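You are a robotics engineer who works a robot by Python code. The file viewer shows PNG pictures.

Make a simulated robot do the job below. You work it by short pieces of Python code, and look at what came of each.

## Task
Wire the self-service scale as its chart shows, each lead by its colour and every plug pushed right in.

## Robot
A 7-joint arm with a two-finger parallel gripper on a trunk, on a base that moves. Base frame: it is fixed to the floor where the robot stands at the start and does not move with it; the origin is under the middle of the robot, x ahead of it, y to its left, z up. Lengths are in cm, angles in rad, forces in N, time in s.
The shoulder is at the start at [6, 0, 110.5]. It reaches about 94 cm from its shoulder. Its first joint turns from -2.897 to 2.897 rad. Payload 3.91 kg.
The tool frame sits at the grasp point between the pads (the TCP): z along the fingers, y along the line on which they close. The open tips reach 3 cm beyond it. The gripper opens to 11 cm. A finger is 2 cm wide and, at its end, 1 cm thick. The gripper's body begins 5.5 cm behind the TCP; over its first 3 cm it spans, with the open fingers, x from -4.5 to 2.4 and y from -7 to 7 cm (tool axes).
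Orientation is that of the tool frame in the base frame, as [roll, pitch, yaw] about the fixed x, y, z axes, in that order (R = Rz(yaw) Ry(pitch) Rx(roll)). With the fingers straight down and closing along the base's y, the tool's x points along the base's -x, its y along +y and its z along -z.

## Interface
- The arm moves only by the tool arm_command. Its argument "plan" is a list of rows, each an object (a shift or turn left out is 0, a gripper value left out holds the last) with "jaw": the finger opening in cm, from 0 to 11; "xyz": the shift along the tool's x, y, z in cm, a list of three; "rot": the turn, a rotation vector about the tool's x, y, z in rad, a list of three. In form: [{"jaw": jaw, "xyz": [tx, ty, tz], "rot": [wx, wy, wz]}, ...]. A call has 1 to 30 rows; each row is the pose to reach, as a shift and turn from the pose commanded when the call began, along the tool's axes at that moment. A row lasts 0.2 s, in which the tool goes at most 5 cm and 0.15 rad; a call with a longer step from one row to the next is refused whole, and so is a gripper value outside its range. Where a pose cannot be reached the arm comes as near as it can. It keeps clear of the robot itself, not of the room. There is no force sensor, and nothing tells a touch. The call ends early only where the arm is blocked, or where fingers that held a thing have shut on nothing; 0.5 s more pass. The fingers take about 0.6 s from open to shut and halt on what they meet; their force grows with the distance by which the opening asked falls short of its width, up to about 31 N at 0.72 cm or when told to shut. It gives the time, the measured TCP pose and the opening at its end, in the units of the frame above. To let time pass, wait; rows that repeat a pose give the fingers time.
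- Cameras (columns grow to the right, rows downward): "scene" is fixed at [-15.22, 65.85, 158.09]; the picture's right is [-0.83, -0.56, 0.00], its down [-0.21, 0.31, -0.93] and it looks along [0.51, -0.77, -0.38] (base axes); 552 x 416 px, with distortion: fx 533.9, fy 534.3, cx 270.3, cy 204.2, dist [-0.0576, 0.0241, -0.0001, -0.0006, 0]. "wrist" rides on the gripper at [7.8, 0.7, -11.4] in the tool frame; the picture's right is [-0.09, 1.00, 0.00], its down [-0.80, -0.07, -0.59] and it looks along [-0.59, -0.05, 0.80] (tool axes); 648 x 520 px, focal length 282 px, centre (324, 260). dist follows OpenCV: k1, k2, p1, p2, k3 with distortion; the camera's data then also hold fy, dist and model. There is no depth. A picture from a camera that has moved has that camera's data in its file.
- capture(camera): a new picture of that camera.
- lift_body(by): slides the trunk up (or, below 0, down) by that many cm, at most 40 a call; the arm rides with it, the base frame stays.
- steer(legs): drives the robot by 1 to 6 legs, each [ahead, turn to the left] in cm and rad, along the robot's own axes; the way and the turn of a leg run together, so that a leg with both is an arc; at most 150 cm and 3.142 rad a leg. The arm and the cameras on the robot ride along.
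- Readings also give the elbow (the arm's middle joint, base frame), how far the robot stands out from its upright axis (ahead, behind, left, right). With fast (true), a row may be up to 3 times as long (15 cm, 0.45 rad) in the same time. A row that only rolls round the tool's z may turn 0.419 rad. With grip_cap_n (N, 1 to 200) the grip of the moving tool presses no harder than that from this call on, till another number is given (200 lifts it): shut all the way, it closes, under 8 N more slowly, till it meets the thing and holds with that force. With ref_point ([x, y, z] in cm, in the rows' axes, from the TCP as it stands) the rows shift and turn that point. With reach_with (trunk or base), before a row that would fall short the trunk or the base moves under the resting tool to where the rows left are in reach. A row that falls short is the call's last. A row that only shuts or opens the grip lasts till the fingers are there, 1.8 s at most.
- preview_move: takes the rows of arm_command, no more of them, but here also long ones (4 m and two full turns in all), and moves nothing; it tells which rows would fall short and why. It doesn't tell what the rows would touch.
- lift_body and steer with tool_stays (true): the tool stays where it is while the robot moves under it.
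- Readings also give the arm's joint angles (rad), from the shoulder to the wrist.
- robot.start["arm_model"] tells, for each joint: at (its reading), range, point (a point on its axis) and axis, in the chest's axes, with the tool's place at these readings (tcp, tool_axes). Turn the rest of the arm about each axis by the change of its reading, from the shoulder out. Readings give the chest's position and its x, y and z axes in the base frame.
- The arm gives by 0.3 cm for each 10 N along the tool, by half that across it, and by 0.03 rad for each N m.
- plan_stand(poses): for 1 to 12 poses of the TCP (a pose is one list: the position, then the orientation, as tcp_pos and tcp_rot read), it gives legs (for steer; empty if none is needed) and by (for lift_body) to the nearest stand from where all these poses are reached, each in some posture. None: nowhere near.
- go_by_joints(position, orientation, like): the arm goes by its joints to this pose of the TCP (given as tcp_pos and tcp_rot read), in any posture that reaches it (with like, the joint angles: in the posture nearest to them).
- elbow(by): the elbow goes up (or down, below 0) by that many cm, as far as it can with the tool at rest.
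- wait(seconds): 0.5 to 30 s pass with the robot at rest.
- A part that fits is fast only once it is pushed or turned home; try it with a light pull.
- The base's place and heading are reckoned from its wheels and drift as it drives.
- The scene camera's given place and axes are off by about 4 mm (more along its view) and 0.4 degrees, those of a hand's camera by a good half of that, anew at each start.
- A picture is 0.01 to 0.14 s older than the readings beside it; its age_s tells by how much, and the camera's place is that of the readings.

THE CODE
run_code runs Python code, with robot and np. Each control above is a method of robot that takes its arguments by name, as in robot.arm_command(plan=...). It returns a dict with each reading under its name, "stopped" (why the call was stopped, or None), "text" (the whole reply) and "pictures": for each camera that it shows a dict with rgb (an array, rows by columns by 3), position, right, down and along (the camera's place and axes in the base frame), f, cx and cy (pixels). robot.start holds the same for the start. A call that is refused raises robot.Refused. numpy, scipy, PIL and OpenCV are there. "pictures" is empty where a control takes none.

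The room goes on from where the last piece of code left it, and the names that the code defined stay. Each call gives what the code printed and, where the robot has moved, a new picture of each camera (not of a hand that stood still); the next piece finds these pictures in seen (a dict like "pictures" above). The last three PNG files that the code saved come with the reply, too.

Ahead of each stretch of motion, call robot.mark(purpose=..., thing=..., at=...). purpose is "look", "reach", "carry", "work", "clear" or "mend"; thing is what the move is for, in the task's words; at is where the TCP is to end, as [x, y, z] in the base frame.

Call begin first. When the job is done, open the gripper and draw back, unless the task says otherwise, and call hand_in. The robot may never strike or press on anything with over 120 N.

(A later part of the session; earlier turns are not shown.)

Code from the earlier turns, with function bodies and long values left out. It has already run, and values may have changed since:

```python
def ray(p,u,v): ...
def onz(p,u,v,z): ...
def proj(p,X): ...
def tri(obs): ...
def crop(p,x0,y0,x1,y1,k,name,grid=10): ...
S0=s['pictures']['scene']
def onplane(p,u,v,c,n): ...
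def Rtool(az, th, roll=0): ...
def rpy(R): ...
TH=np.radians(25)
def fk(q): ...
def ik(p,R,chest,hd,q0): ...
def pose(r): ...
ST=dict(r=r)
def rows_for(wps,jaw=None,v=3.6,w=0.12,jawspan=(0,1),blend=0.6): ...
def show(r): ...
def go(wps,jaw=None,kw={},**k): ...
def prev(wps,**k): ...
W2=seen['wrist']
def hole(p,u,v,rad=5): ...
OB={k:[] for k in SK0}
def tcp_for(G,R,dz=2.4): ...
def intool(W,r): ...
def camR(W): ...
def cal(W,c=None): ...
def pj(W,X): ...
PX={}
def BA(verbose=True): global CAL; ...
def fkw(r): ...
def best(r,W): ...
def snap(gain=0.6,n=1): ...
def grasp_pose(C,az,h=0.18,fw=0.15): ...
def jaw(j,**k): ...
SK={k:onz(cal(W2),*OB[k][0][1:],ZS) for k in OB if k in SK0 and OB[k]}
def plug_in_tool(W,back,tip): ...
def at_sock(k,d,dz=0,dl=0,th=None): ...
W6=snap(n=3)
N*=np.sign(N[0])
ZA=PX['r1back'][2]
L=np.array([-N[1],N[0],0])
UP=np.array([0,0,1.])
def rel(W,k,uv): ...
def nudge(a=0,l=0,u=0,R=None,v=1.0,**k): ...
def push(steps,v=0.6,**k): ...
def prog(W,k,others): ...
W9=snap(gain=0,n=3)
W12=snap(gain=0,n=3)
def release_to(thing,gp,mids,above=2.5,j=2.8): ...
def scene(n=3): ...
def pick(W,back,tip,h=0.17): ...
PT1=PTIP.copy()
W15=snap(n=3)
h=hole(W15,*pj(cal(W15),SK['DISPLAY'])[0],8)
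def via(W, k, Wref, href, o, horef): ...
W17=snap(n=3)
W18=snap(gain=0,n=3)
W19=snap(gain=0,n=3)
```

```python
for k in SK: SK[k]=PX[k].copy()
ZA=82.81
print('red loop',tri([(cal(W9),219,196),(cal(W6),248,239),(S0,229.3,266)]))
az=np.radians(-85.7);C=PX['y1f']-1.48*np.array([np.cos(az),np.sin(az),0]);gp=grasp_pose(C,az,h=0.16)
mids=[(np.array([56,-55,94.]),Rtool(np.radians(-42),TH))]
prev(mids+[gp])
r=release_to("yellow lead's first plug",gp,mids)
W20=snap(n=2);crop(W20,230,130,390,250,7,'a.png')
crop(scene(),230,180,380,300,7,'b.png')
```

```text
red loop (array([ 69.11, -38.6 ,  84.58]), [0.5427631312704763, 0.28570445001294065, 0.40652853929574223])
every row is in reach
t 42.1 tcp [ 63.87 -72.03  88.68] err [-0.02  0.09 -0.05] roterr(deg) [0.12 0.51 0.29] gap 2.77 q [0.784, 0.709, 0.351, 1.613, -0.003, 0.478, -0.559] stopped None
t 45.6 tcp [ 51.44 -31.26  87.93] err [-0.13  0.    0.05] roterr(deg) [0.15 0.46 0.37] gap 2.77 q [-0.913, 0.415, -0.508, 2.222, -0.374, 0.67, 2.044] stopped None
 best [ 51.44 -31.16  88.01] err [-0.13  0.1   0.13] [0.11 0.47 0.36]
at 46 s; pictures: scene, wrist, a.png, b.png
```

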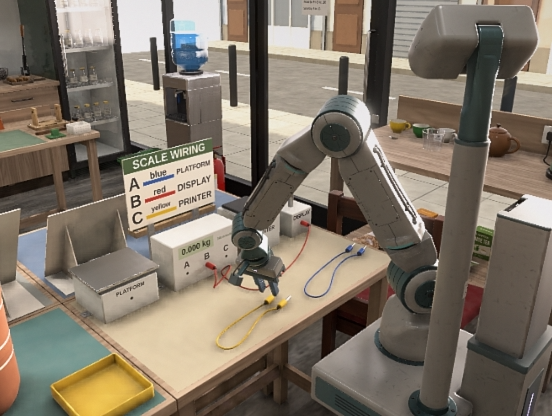

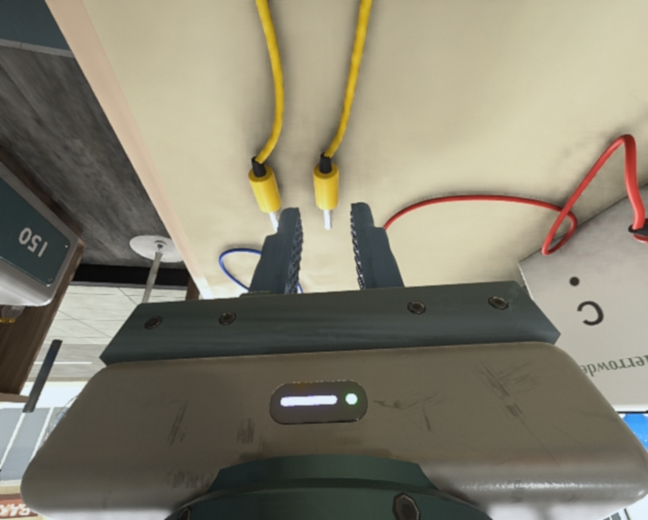

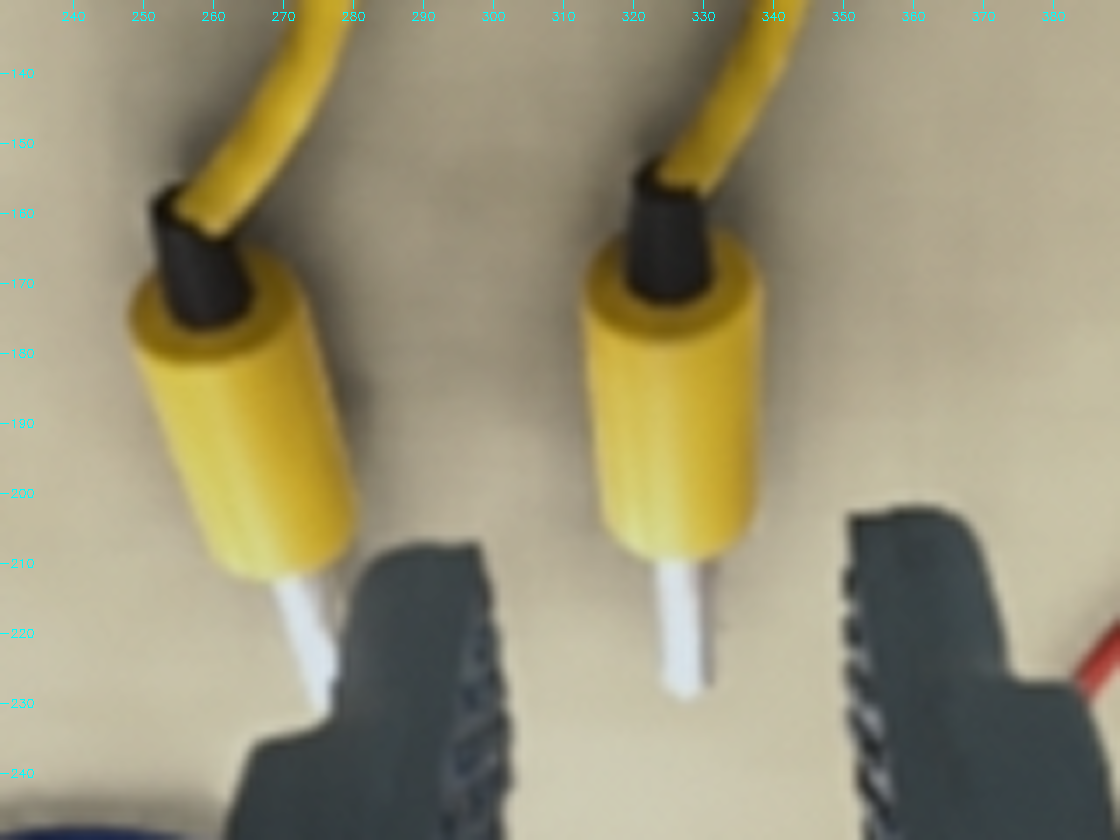

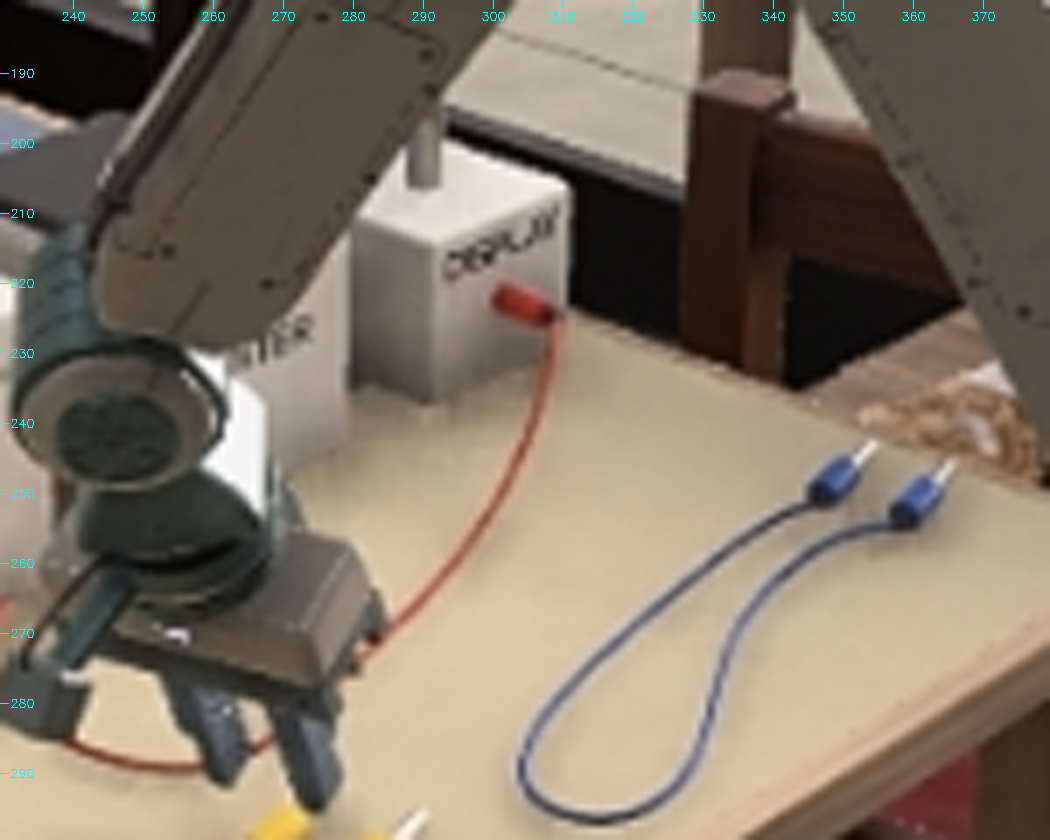

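```python
h=hole(W20,574.5,281.5,8);OB['C'].append((W20,*h));print(h,pj(cal(W20),SK['C']))
print('red loop',tri([(cal(W12),214.5,192),(cal(W20),545,251)]))
print(tri([(cal(W20),327.8,226.3),(cal(W2),582.7,107.3)]))
W21=pick(W20,(325.7,170),(327.8,226.3))
```

```text
(np.float64(573.9958969827042), np.float64(280.9427471278879)) [[573.18 282.61]]
red loop (array([ 70.94, -40.18,  83.17]), [0.10169941135414338, 0.10169941135414678])
(array([ 51.89, -36.64,  82.76]), [0.0988105893374323, 0.09881058933743873])
len 5.547956642881894
[ 51.65 -32.4   82.81] -87.75722541459534
t 46.5 tcp [ 51.59 -31.44  85.38] err [-0.02 -0.16  0.02] roterr(deg) [ 0.02 -0.13  0.01] gap 2.77 q [-0.904, 0.489, -0.508, 2.227, -0.351, 0.602, 2.087] stopped None
t 47.1 tcp [ 51.6  -31.43  85.37] err [-0.01 -0.15  0.01] roterr(deg) [ 0.02 -0.13  0.01] gap 1.34 q [-0.904, 0.489, -0.508, 2.227, -0.351, 0.602, 2.087] stopped None
 best [ 51.61 -31.37  85.4 ] err [-0.   -0.09  0.04] [-0.01 -0.17 -0.04]
at 47 s; pictures: scene, wrist, a.png
```

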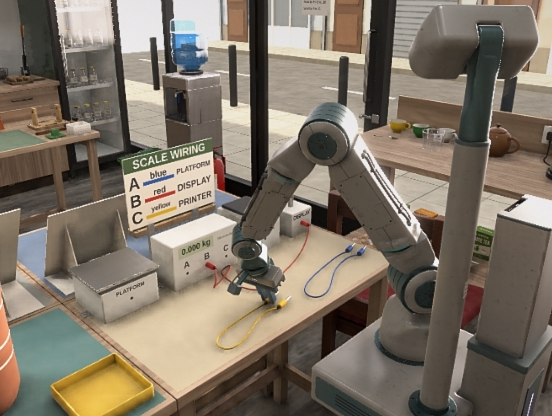

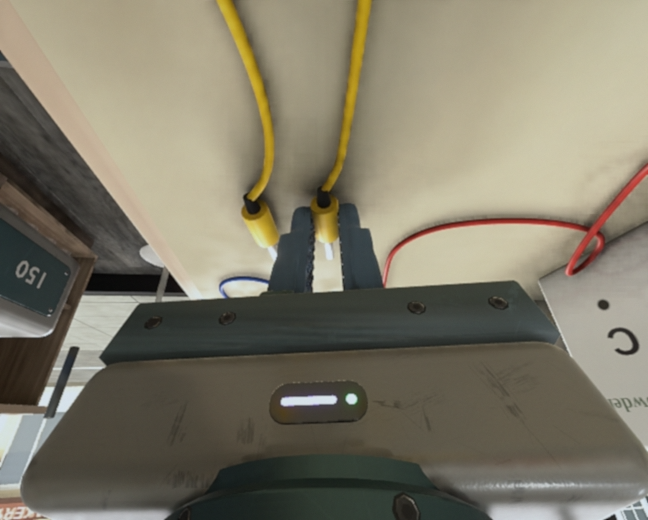

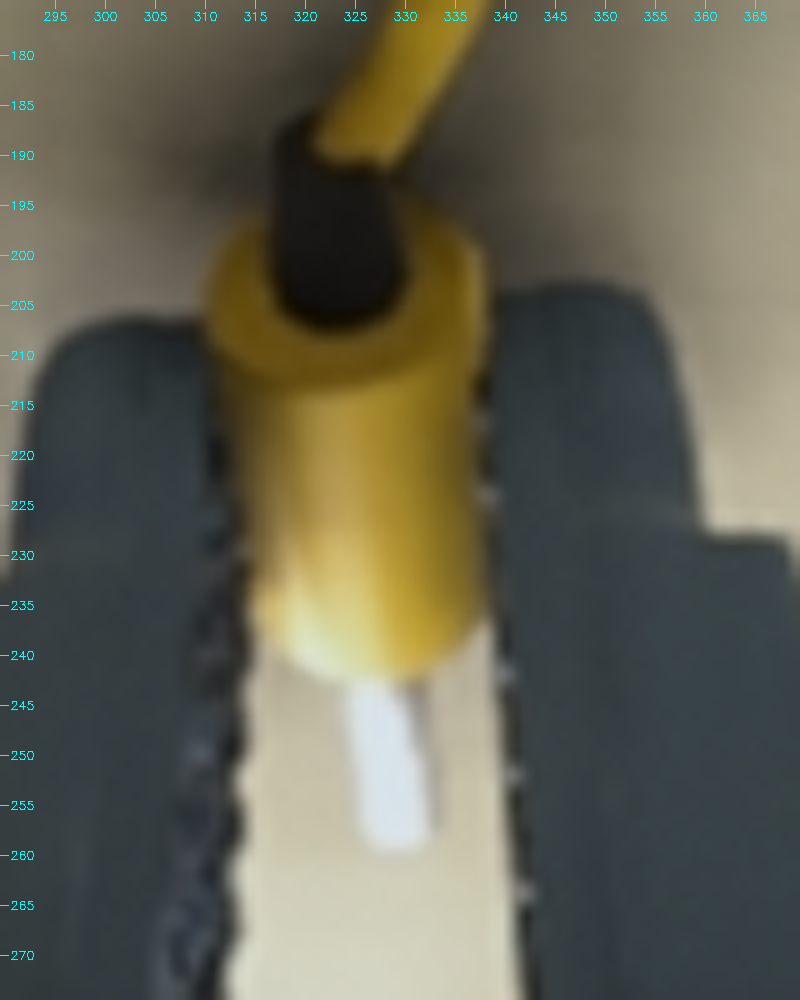

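```python
PB,PTIP=plug_in_tool(W21,(323.9,203.3),(329.1,256.3));print(PB,PTIP,PT1)
PTIP=(PTIP+PT1)/2;PTIP[1]=-0.035
p0,R0=ST['p'],ST['R']
wp=[(p0+[0.2,0,3],R0),at_sock('C',4.5,0.8),at_sock('C',1.3)]
robot.mark(purpose="carry",thing="yellow lead's first plug to socket C",at=at_sock('C',-2.9)[0].tolist())
r=go(wp,v=2.4)
W22=snap(n=3);crop(W22,290,185,370,285,10,'a.png',5)
h=hole(W22,*pj(cal(W22),SK['C'])[0],8);print(h);e=rel(W22,'C',h)
ho=hole(W22,*pj(cal(W22),SK['PRINTER'])[0],11);ho2=hole(W22,*pj(cal(W22),SK['A'])[0],11);print(ho,ho2,pj(cal(W22),[SK['PRINTER'],SK['A']]))
```

```text
[1.46 0.03 2.17] [-3.72 -0.04  4.59] [-3.67 -0.02  4.51]
t 50.6 tcp [ 65.5  -39.17  88.68] err [ 0.02 -0.13 -0.08] roterr(deg) [-0.01 -0.21 -0.06] gap 1.35 q [0.042, 0.445, 0.159, 2.072, -0.494, 0.215, 0.539] stopped None
 best [ 65.48 -39.18  88.64] err [ 0.   -0.14 -0.12] [-0.02 -0.2  -0.05]
(np.float64(333.0623417674112), np.float64(265.96671310652704))
hole-tip (ahead,left,up) [1.27 0.21 0.13] hole [ 71.95 -40.14  86.23]
(np.float64(126.20837222661018), np.float64(279.7402527464637)) (np.float64(527.4576497346475), np.float64(253.30608036391206)) [[125.13 279.26]
 [527.36 252.81]]
at 51 s; pictures: scene, wrist, a.png
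```

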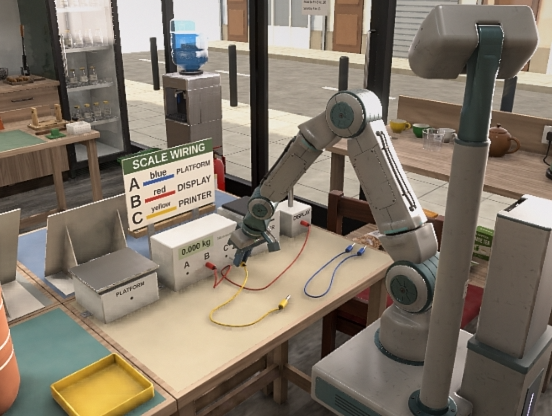

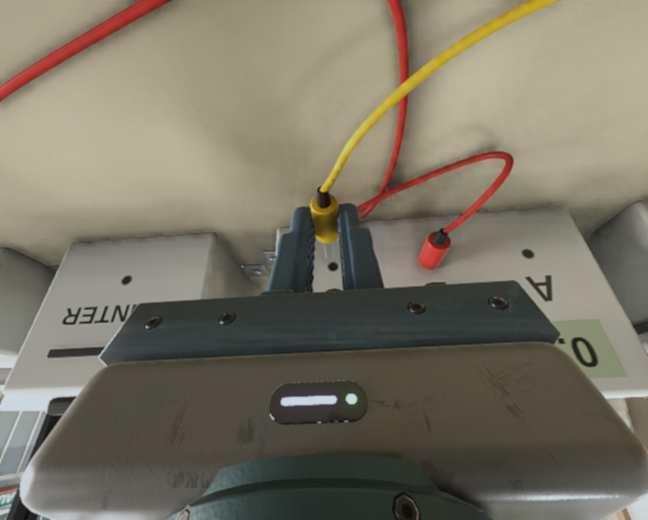

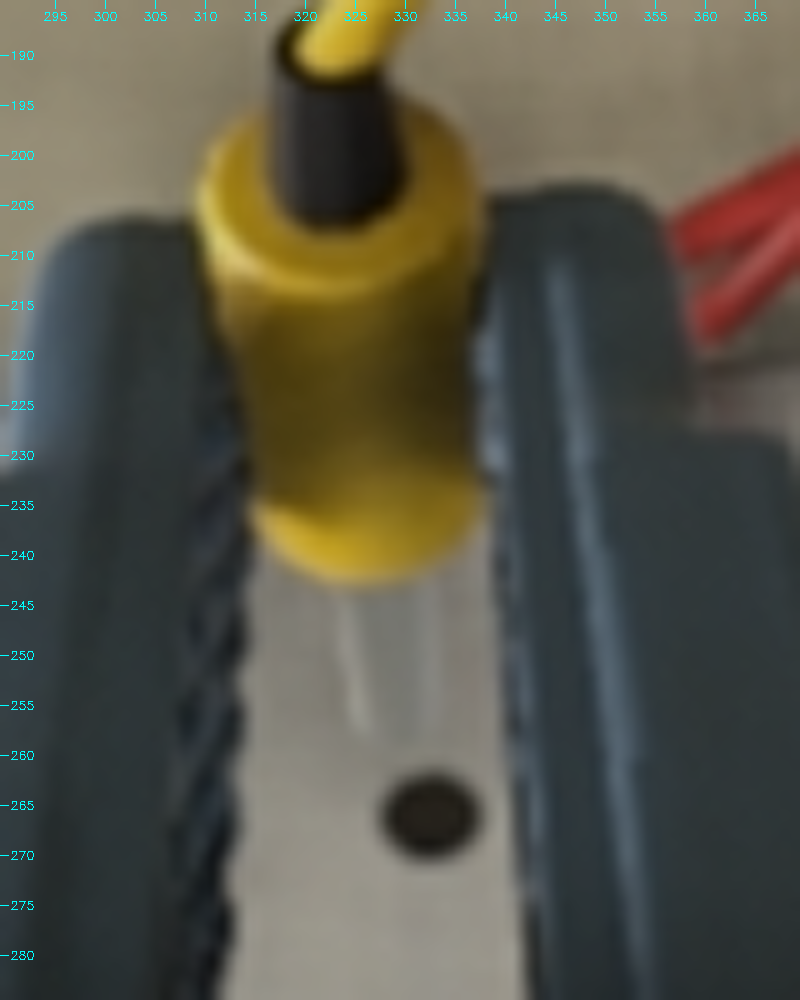

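```python
OB['C'].append((W22,*h));OB['PRINTER'].append((W22,*ho));OB['A'].append((W22,*ho2))
def enter(k,W,h,o,ho,e,thing):
    global REF
    REF=(k,W,h,o,ho)
    robot.mark(purpose="work",thing=thing,at=at_sock(k,-2.9)[0].tolist())
    if np.hypot(e@L,e[2])>0.09:
        push([(e@N-0.6,e@L,e[2])])
        Wn=snap(n=3);e=via(Wn,*REF)
        if np.hypot(e@L,e[2])>0.2:
            crop(Wn,290,180,370,280,10,'a.png',5);return Wn,e
    push([(e@N-0.35,e@L,e[2]),(e@N+0.8,e@L,e[2])],v=0.55)
    Wn=snap(n=3);crop(Wn,290,180,370,280,10,'a.png',5);e=via(Wn,*REF);return Wn,e
W23,e=enter('C',W22,h,'A',ho2,e,"push yellow plug into socket C")
```

```text
t 51.7 tcp [ 66.09 -39.02  88.72] err [-0.08  0.01 -0.1 ] roterr(deg) [ 0.01 -0.09 -0.03] gap 1.35 q [0.04, 0.454, 0.166, 2.047, -0.489, 0.232, 0.536] stopped None
 best [ 66.14 -39.    88.82] err [-0.03  0.03 -0.  ] [-0.04 -0.13 -0.01]
via A [528.64 246.04] [ 0.64  0.05 -0.12] [[330.24 259.12]]
t 52.9 tcp [ 67.66 -39.22  88.74] err [ 0.08 -0.01  0.04] roterr(deg) [-0.15  0.2  -0.18] gap 1.35 q [0.045, 0.485, 0.173, 1.995, -0.482, 0.257, 0.525] stopped None
 best [ 67.62 -39.24  88.78] err [ 0.04 -0.03  0.08] [-0.13  0.07 -0.21]
via A [542.76 234.91] [-0.86  0.06 -0.06] [[329.17 249.35]]
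at 53 s; pictures: scene, wrist, a.png
```

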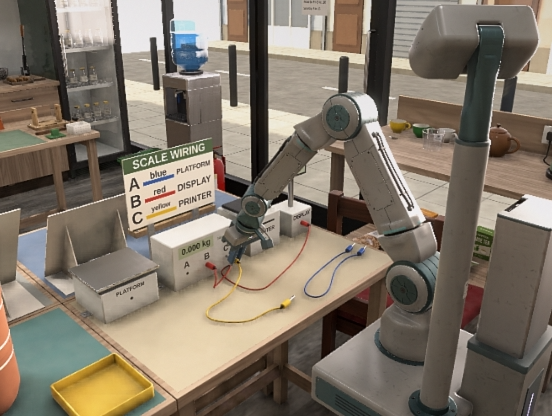

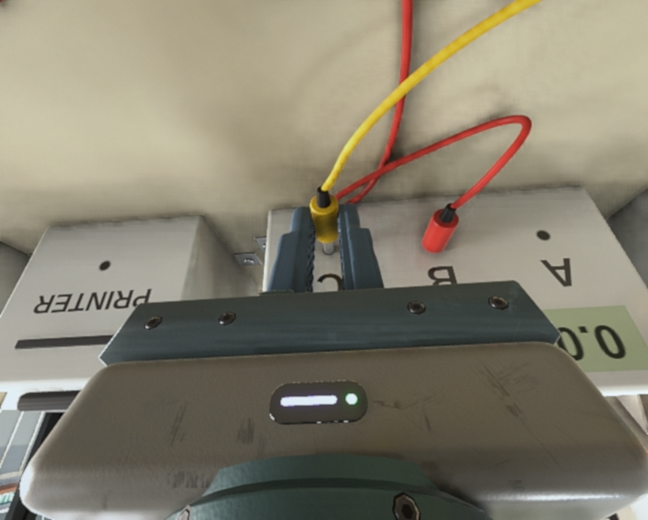

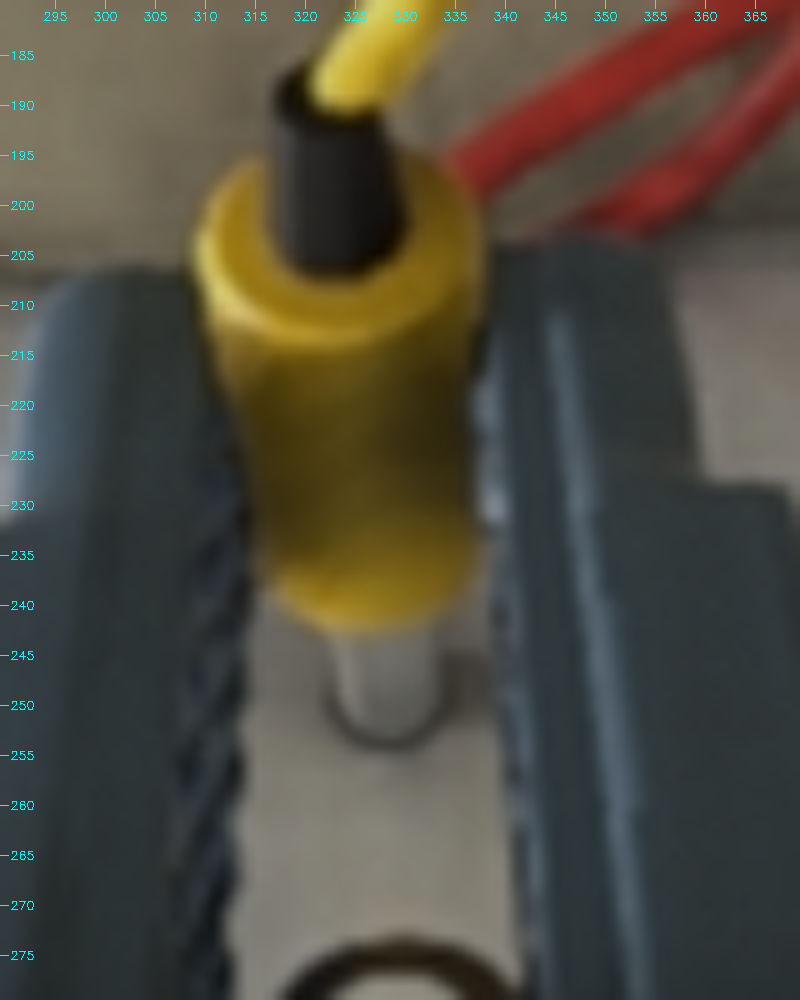

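```python
def home(e):
    push([(3.48+e@N,0,0)],v=0.5)
    W=snap(gain=0,n=3);crop(W,290,170,370,270,10,'a.png',5)
    e=via(W,*REF);lag=(ST['p']-W['tp'])@N;print('lag',lag)
    if e@N<-2.8 and 0.35<lag<0.7:
        push([(-0.61,0,0)],v=0.3)
        W=snap(gain=0,n=3);e=via(W,*REF);print('lag',(ST['p']-W['tp'])@N)
    return W
W24=home(e)
crop(scene(),190,240,340,350,7,'b.png')
```

```text
t 54.9 tcp [ 69.76 -39.69  88.8 ] err [-0.43 -0.01  0.06] roterr(deg) [-0.11  0.8  -0.29] gap 1.35 q [0.065, 0.531, 0.199, 1.909, -0.466, 0.314, 0.496] stopped None
 best [ 69.69 -39.66  88.84] err [-0.5   0.02  0.1 ] [-0.13  0.74 -0.22]
via A [564.24 215.57] [-2.93  0.05 -0.03] [[326.61 232.1 ]]
lag 0.49834113183270684
t 55.9 tcp [ 69.74 -39.69  88.78] err [ 0.15 -0.11  0.04] roterr(deg) [-0.13  0.4  -0.16] gap 1.35 q [0.059, 0.525, 0.192, 1.92, -0.469, 0.3, 0.501] stopped None
 best [ 69.67 -39.65  88.82] err [ 0.09 -0.08  0.08] [-0.11  0.32 -0.17]
via A [564.11 215.53] [-2.94  0.05 -0.04] [[326.65 232.24]]
lag -0.09688643038964231
at 56 s; pictures: scene, wrist, a.png, b.png
```

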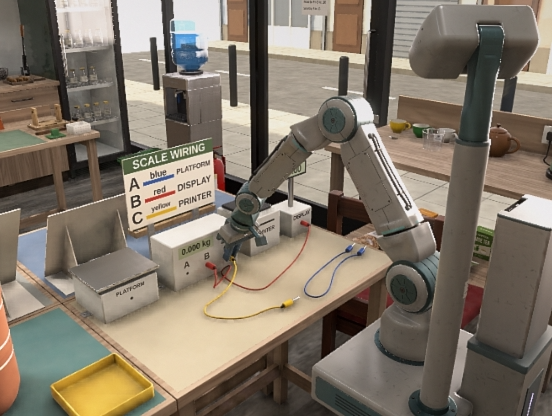

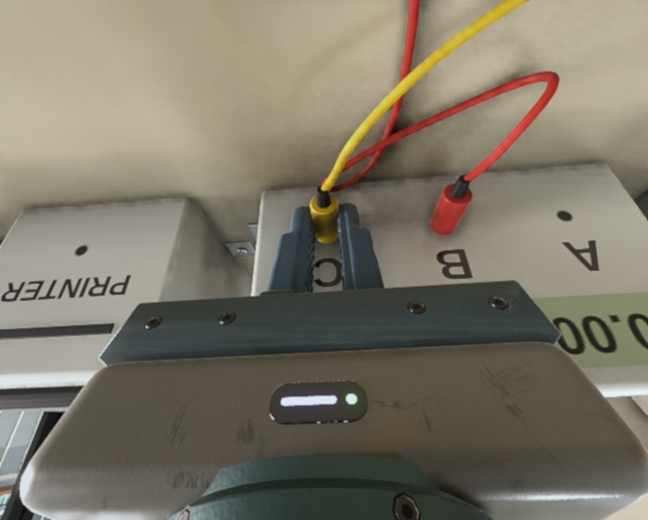

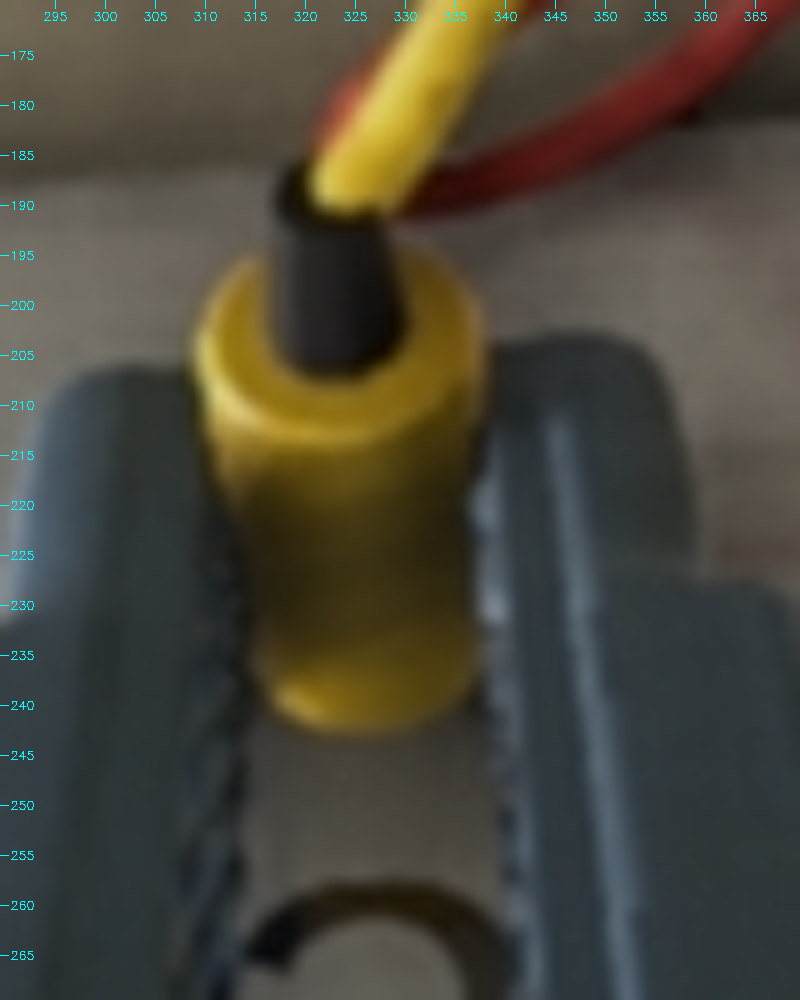

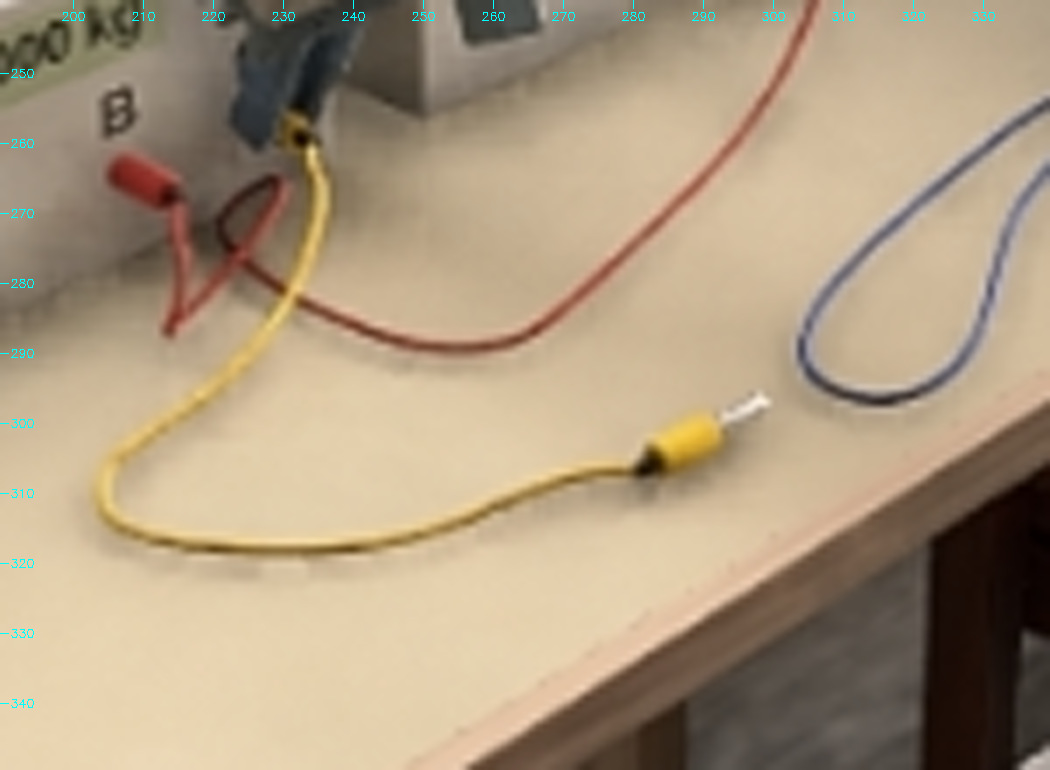

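```python
off=(PX['y2f']+[-0.12,1.47,0])-onz(S0,281.8,303,ZA);print(off)
C=onz(S0,287.2,302.6,ZA)+off;d=onz(S0,299.3,296.4,ZA)-onz(S0,280.5,306.3,ZA);az=np.arctan2(d[1],d[0])+0.02;print(C,np.degrees(az))
gp=grasp_pose(C,az,h=0.16)
mids=[(np.array([57,-36,94.]),Rtool(np.radians(-55),TH))]
prev(mids+[gp])
r=release_to("yellow lead's second plug",gp,mids)
W25=snap(n=2);crop(W25,270,130,390,250,8,'a.png')
```

```text
[0.46 0.46 0.01]
[ 46.77 -33.49  82.82] -102.06436699742156
every row is in reach
t 56.6 tcp [ 69.65 -39.33  88.81] err [0.06 0.25 0.07] roterr(deg) [-0.16  0.28  0.47] gap 2.85 q [0.061, 0.525, 0.197, 1.922, -0.469, 0.298, 0.494] stopped None
t 60.4 tcp [ 46.91 -32.22  88.  ] err [-0.1   0.18  0.12] roterr(deg) [0.13 0.27 0.14] gap 2.85 q [-0.62, 0.337, -0.18, 2.297, -0.473, 0.78, 2.423] stopped None
 best [ 46.89 -32.19  88.04] err [-0.12  0.21  0.17] [0.02 0.24 0.1 ]
at 60 s; pictures: scene, wrist, a.png
```

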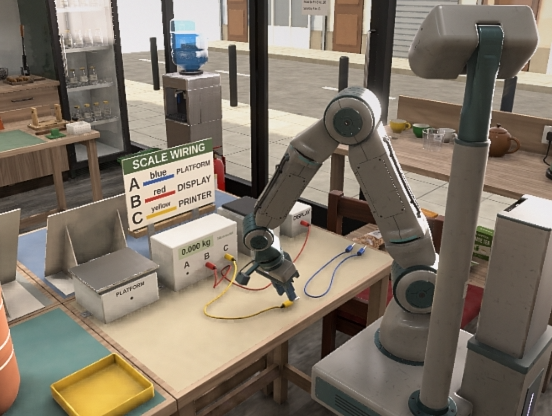

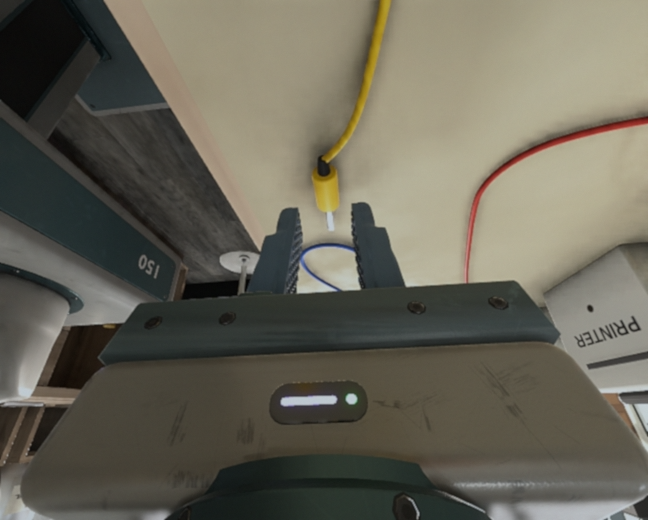

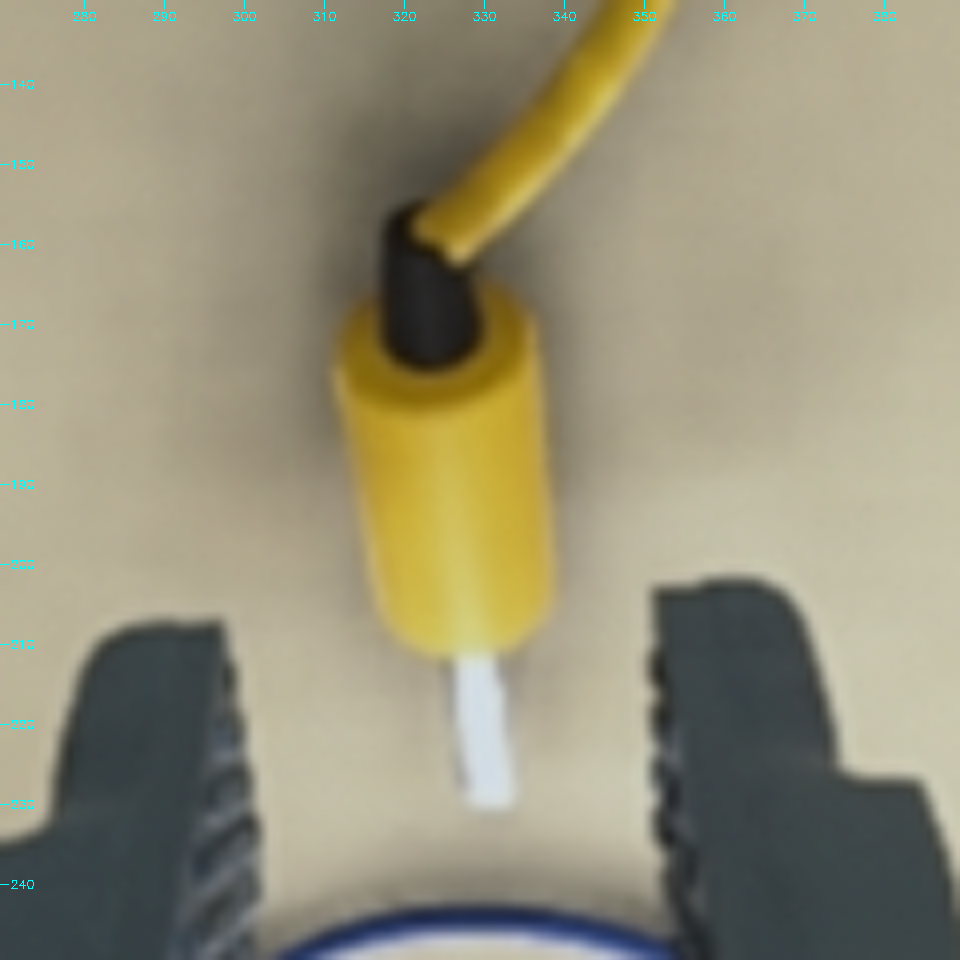

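```python
W26=pick(W25,(324,172.3),(330.4,227.7),h=0.19)
```

```text
len 5.619062958953164
[ 46.68 -33.64  82.81] -101.34250627741056
t 61.4 tcp [ 47.01 -32.59  85.46] err [ 0.11 -0.04  0.12] roterr(deg) [-0.04  0.3  -0.01] gap 2.85 q [-0.62, 0.401, -0.19, 2.311, -0.499, 0.703, 2.447] stopped None
t 61.9 tcp [ 47.06 -32.76  85.43] err [ 0.16 -0.21  0.09] roterr(deg) [ 0.18 -0.07 -0.03] gap 1.35 q [-0.618, 0.398, -0.192, 2.314, -0.503, 0.693, 2.449] stopped None
 best [ 47.03 -32.69  85.46] err [ 0.14 -0.14  0.12] [ 0.21 -0.06 -0.05]
at 62 s; pictures: scene, wrist, a.png
```

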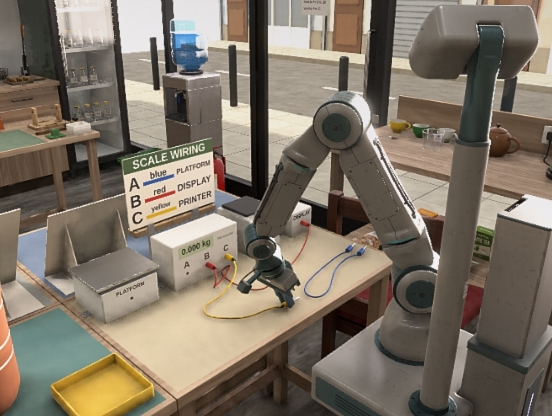

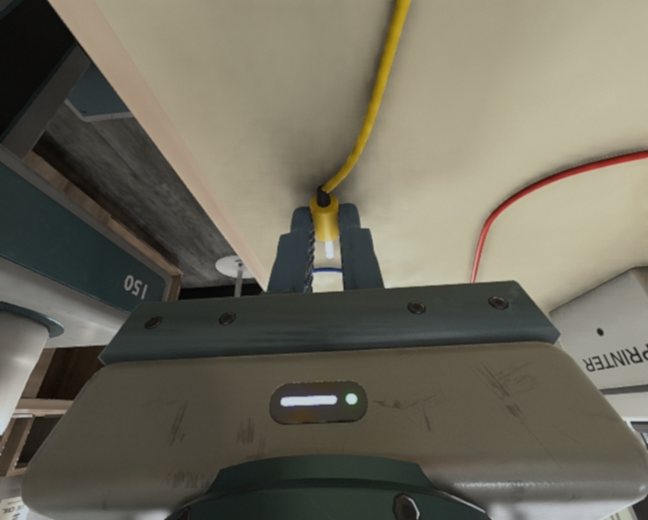

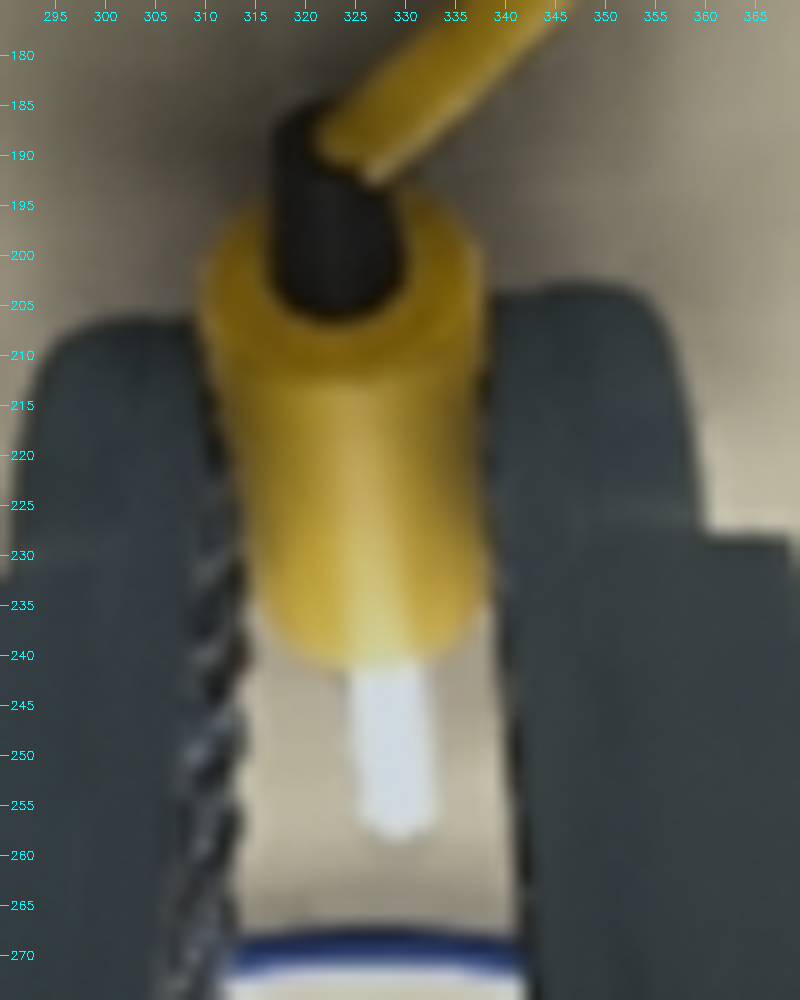

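```python
PB,PTIP=plug_in_tool(W26,(323.8,202.4),(329.0,255.1));print(PB,PTIP,PT1)
p0,R0=ST['p'],ST['R']
wp=[(p0+[0.3,-0.5,3.5],R0),at_sock('PRINTER',4.5,1.0),at_sock('PRINTER',1.3,dl=0.1)]
robot.mark(purpose="carry",thing="yellow lead's second plug to the PRINTER socket",at=at_sock('PRINTER',-2.9)[0].tolist())
r=go(wp,v=2.4)
W27=snap(n=3);crop(W27,290,185,370,285,10,'a.png',5)
h=hole(W27,*pj(cal(W27),SK['PRINTER'])[0],8);print(h);e=rel(W27,'PRINTER',h)
```

```text
[1.48 0.03 2.24] [-3.62 -0.03  4.59] [-3.67 -0.02  4.51]
t 66.1 tcp [ 62.71 -54.67  88.65] err [-0.07  0.03 -0.18] roterr(deg) [-0.07  0.09  0.06] gap 1.35 q [0.717, 0.532, 0.56, 2.016, -0.583, 0.281, 0.239] stopped None
 best [ 62.66 -54.66  88.71] err [-0.12  0.05 -0.12] [-0.05  0.13  0.06]
(np.float64(329.3304238012109), np.float64(266.28715224900645))
hole-tip (ahead,left,up) [ 1.43 -0.07  0.14] hole [ 69.19 -55.91  86.21]
at 66 s; pictures: scene, wrist, a.png
```

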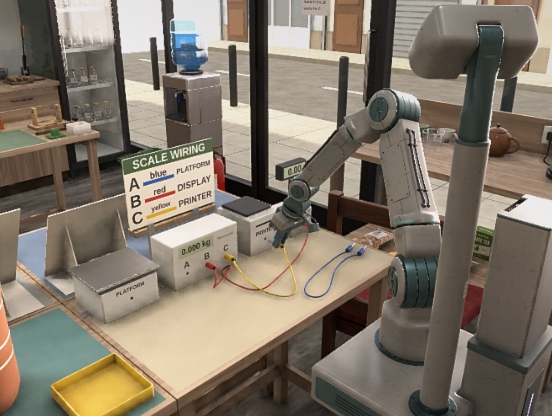

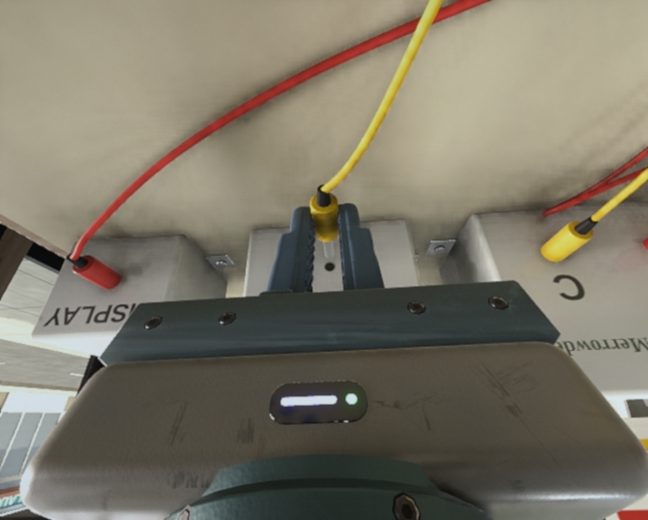

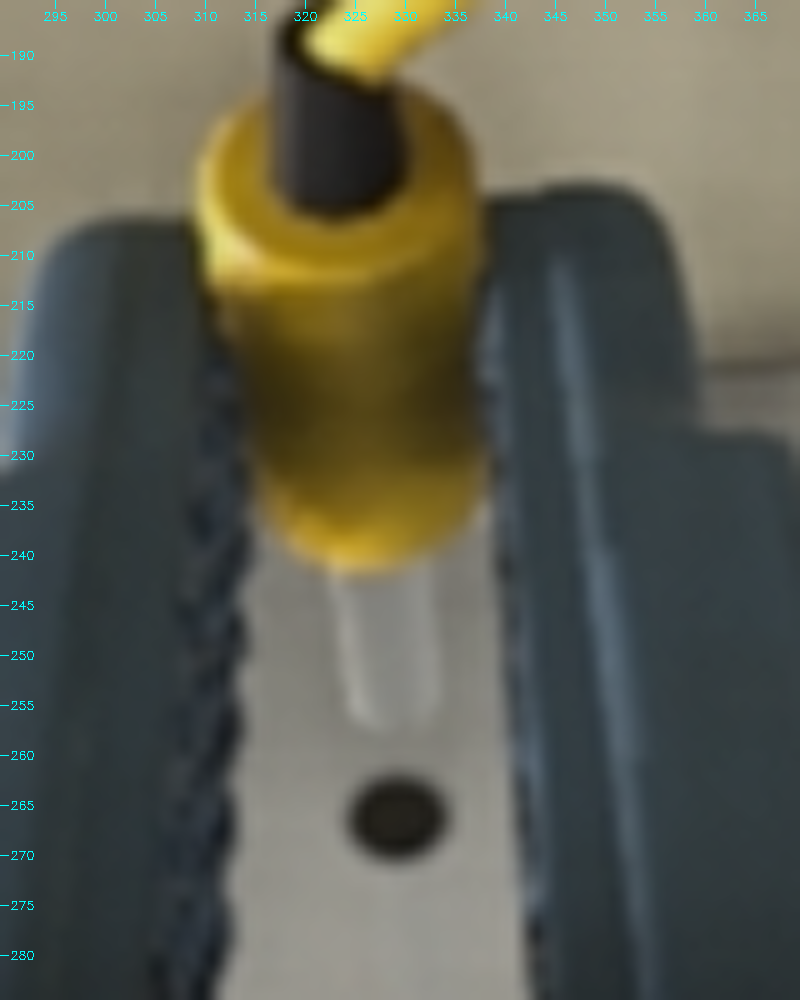

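```python
from scipy import ndimage as ndi
def blob(W,u,v,rad=26):
    g=W['rgb'].astype(float).mean(2);x0,y0=int(round(u)),int(round(v));xa,xb=max(0,x0-rad),min(648,x0+rad+1)
    a=g[y0-rad:y0+rad+1,xa:xb];bg=np.percentile(a,60);lab,n=ndi.label(a<0.62*bg);bestc=None
    yy,xx=np.mgrid[y0-rad:y0+rad+1,xa:xb]
    for i in range(1,n+1):
        m=lab==i
        if m.sum()<25: continue
        w=ndi.binary_dilation(m)*np.clip(0.8*bg-a,0,None);c=np.array([(w*xx).sum(),(w*yy).sum()])/w.sum()
        if bestc is None or np.linalg.norm(c-[u,v])<np.linalg.norm(bestc-[u,v]): bestc=c
    return tuple(bestc)
def via(W,k,Wref,href,o,horef):
    X=onplane(cal(Wref),*horef,SK[k],N);pr=pj(cal(W),X)[0];h=blob(W,*pr)
    H=onplane(cal(Wref),*href,SK[k],N)+onplane(cal(W),*h,SK[k],N)-X
    e=H-W['tp']-W['tR']@PTIP;print('via',o,np.array(h),pr,np.array([e@N,e@L,e[2]]),pj(cal(W),H));return e
ho=blob(W27,572,287);print(ho)
W28,e=enter('PRINTER',W27,h,'letter C',ho,e+0.03*L-0.03*UP,"push yellow plug into the PRINTER socket")
```

```text
(np.float64(571.0455494307741), np.float64(286.9054384270045))
t 67.0 tcp [ 63.62 -54.81  88.81] err [ 0.1   0.05 -0.06] roterr(deg) [-0.04  0.01  0.03] gap 1.35 q [0.709, 0.546, 0.56, 1.984, -0.579, 0.3, 0.236] stopped None
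 best [ 63.61 -54.82  88.84] err [ 0.09  0.03 -0.03] [-0.07  0.04 -0.03]
via letter C [580.03 279.23] [580.83 279.25] [ 0.47 -0.11  0.01] [[327.89 258.54]]
t 68.0 tcp [ 64.81 -55.09  88.74] err [ 0.01  0.07 -0.12] roterr(deg) [-0.   -0.07  0.05] gap 1.35 q [0.693, 0.572, 0.557, 1.941, -0.578, 0.321, 0.232] stopped None
 best [ 64.8  -55.12  88.81] err [-0.    0.05 -0.05] [ 0.03 -0.02  0.02]
via letter C [594.03 270.43] [596.8  270.81] [-0.76 -0.13  0.  ] [[326.47 249.75]]
at 68 s; pictures: scene, wrist, a.png
```

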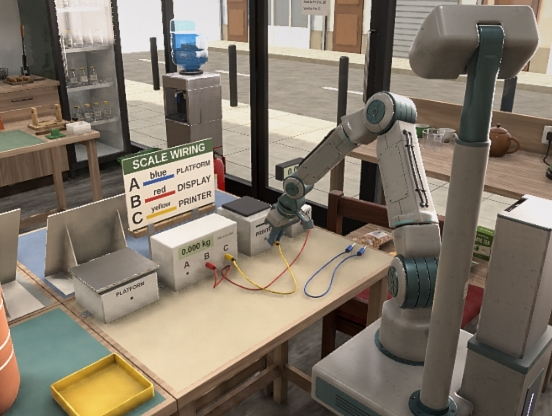

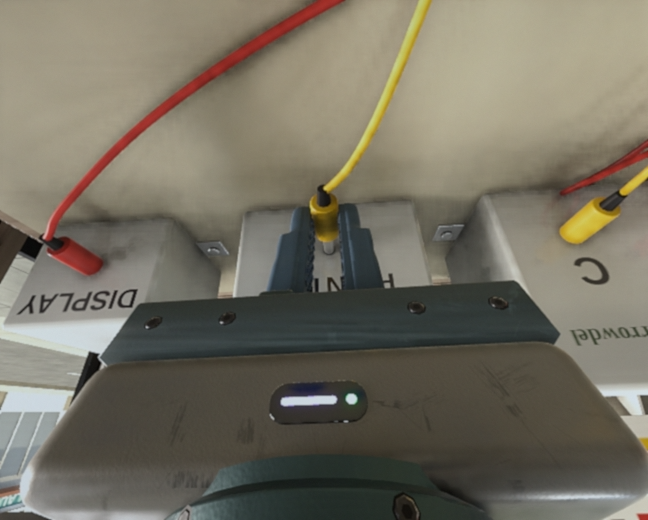

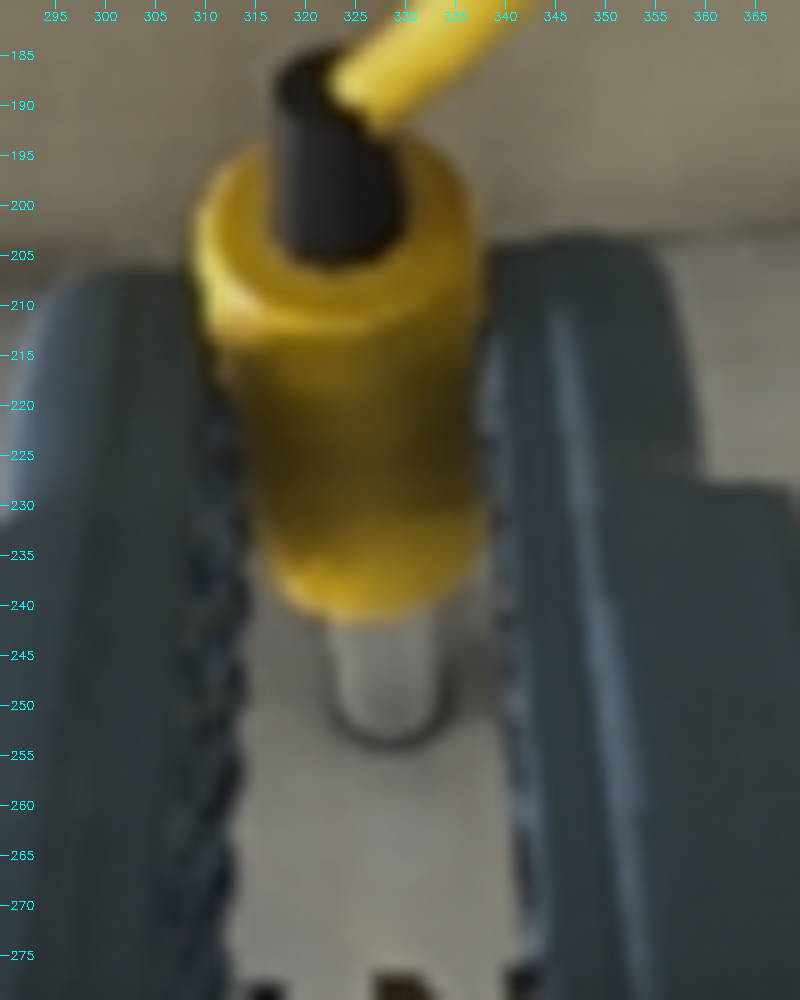

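```python
W29=home(e)
crop(scene(),220,210,390,320,7,'b.png')
```

```text
t 69.7 tcp [ 66.97 -55.5   88.86] err [-0.51  0.11  0.03] roterr(deg) [0.12 0.73 0.04] gap 1.35 q [0.661, 0.62, 0.553, 1.852, -0.572, 0.379, 0.225] stopped None
 best [ 66.97 -55.53  88.83] err [-0.51  0.08  0.  ] [ 0.13  0.67 -0.02]
via letter C [626.93 251.8 ] [629.36 252.42] [-2.93 -0.05  0.03] [[325.24 231.45]]
lag 0.5178169161491329
t 70.6 tcp [ 66.96 -55.5   88.84] err [0.08 0.   0.01] roterr(deg) [0.1  0.33 0.01] gap 1.35 q [0.663, 0.614, 0.553, 1.861, -0.572, 0.37, 0.225] stopped None
 best [ 66.98 -55.51  88.87] err [ 0.1  -0.    0.04] [0.09 0.41 0.03]
via letter C [626.64 251.97] [628.28 251.71] [-2.96 -0.07  0.03] [[324.99 231.38]]
lag -0.10004147531828153
at 71 s; pictures: scene, wrist, a.png, b.png
```

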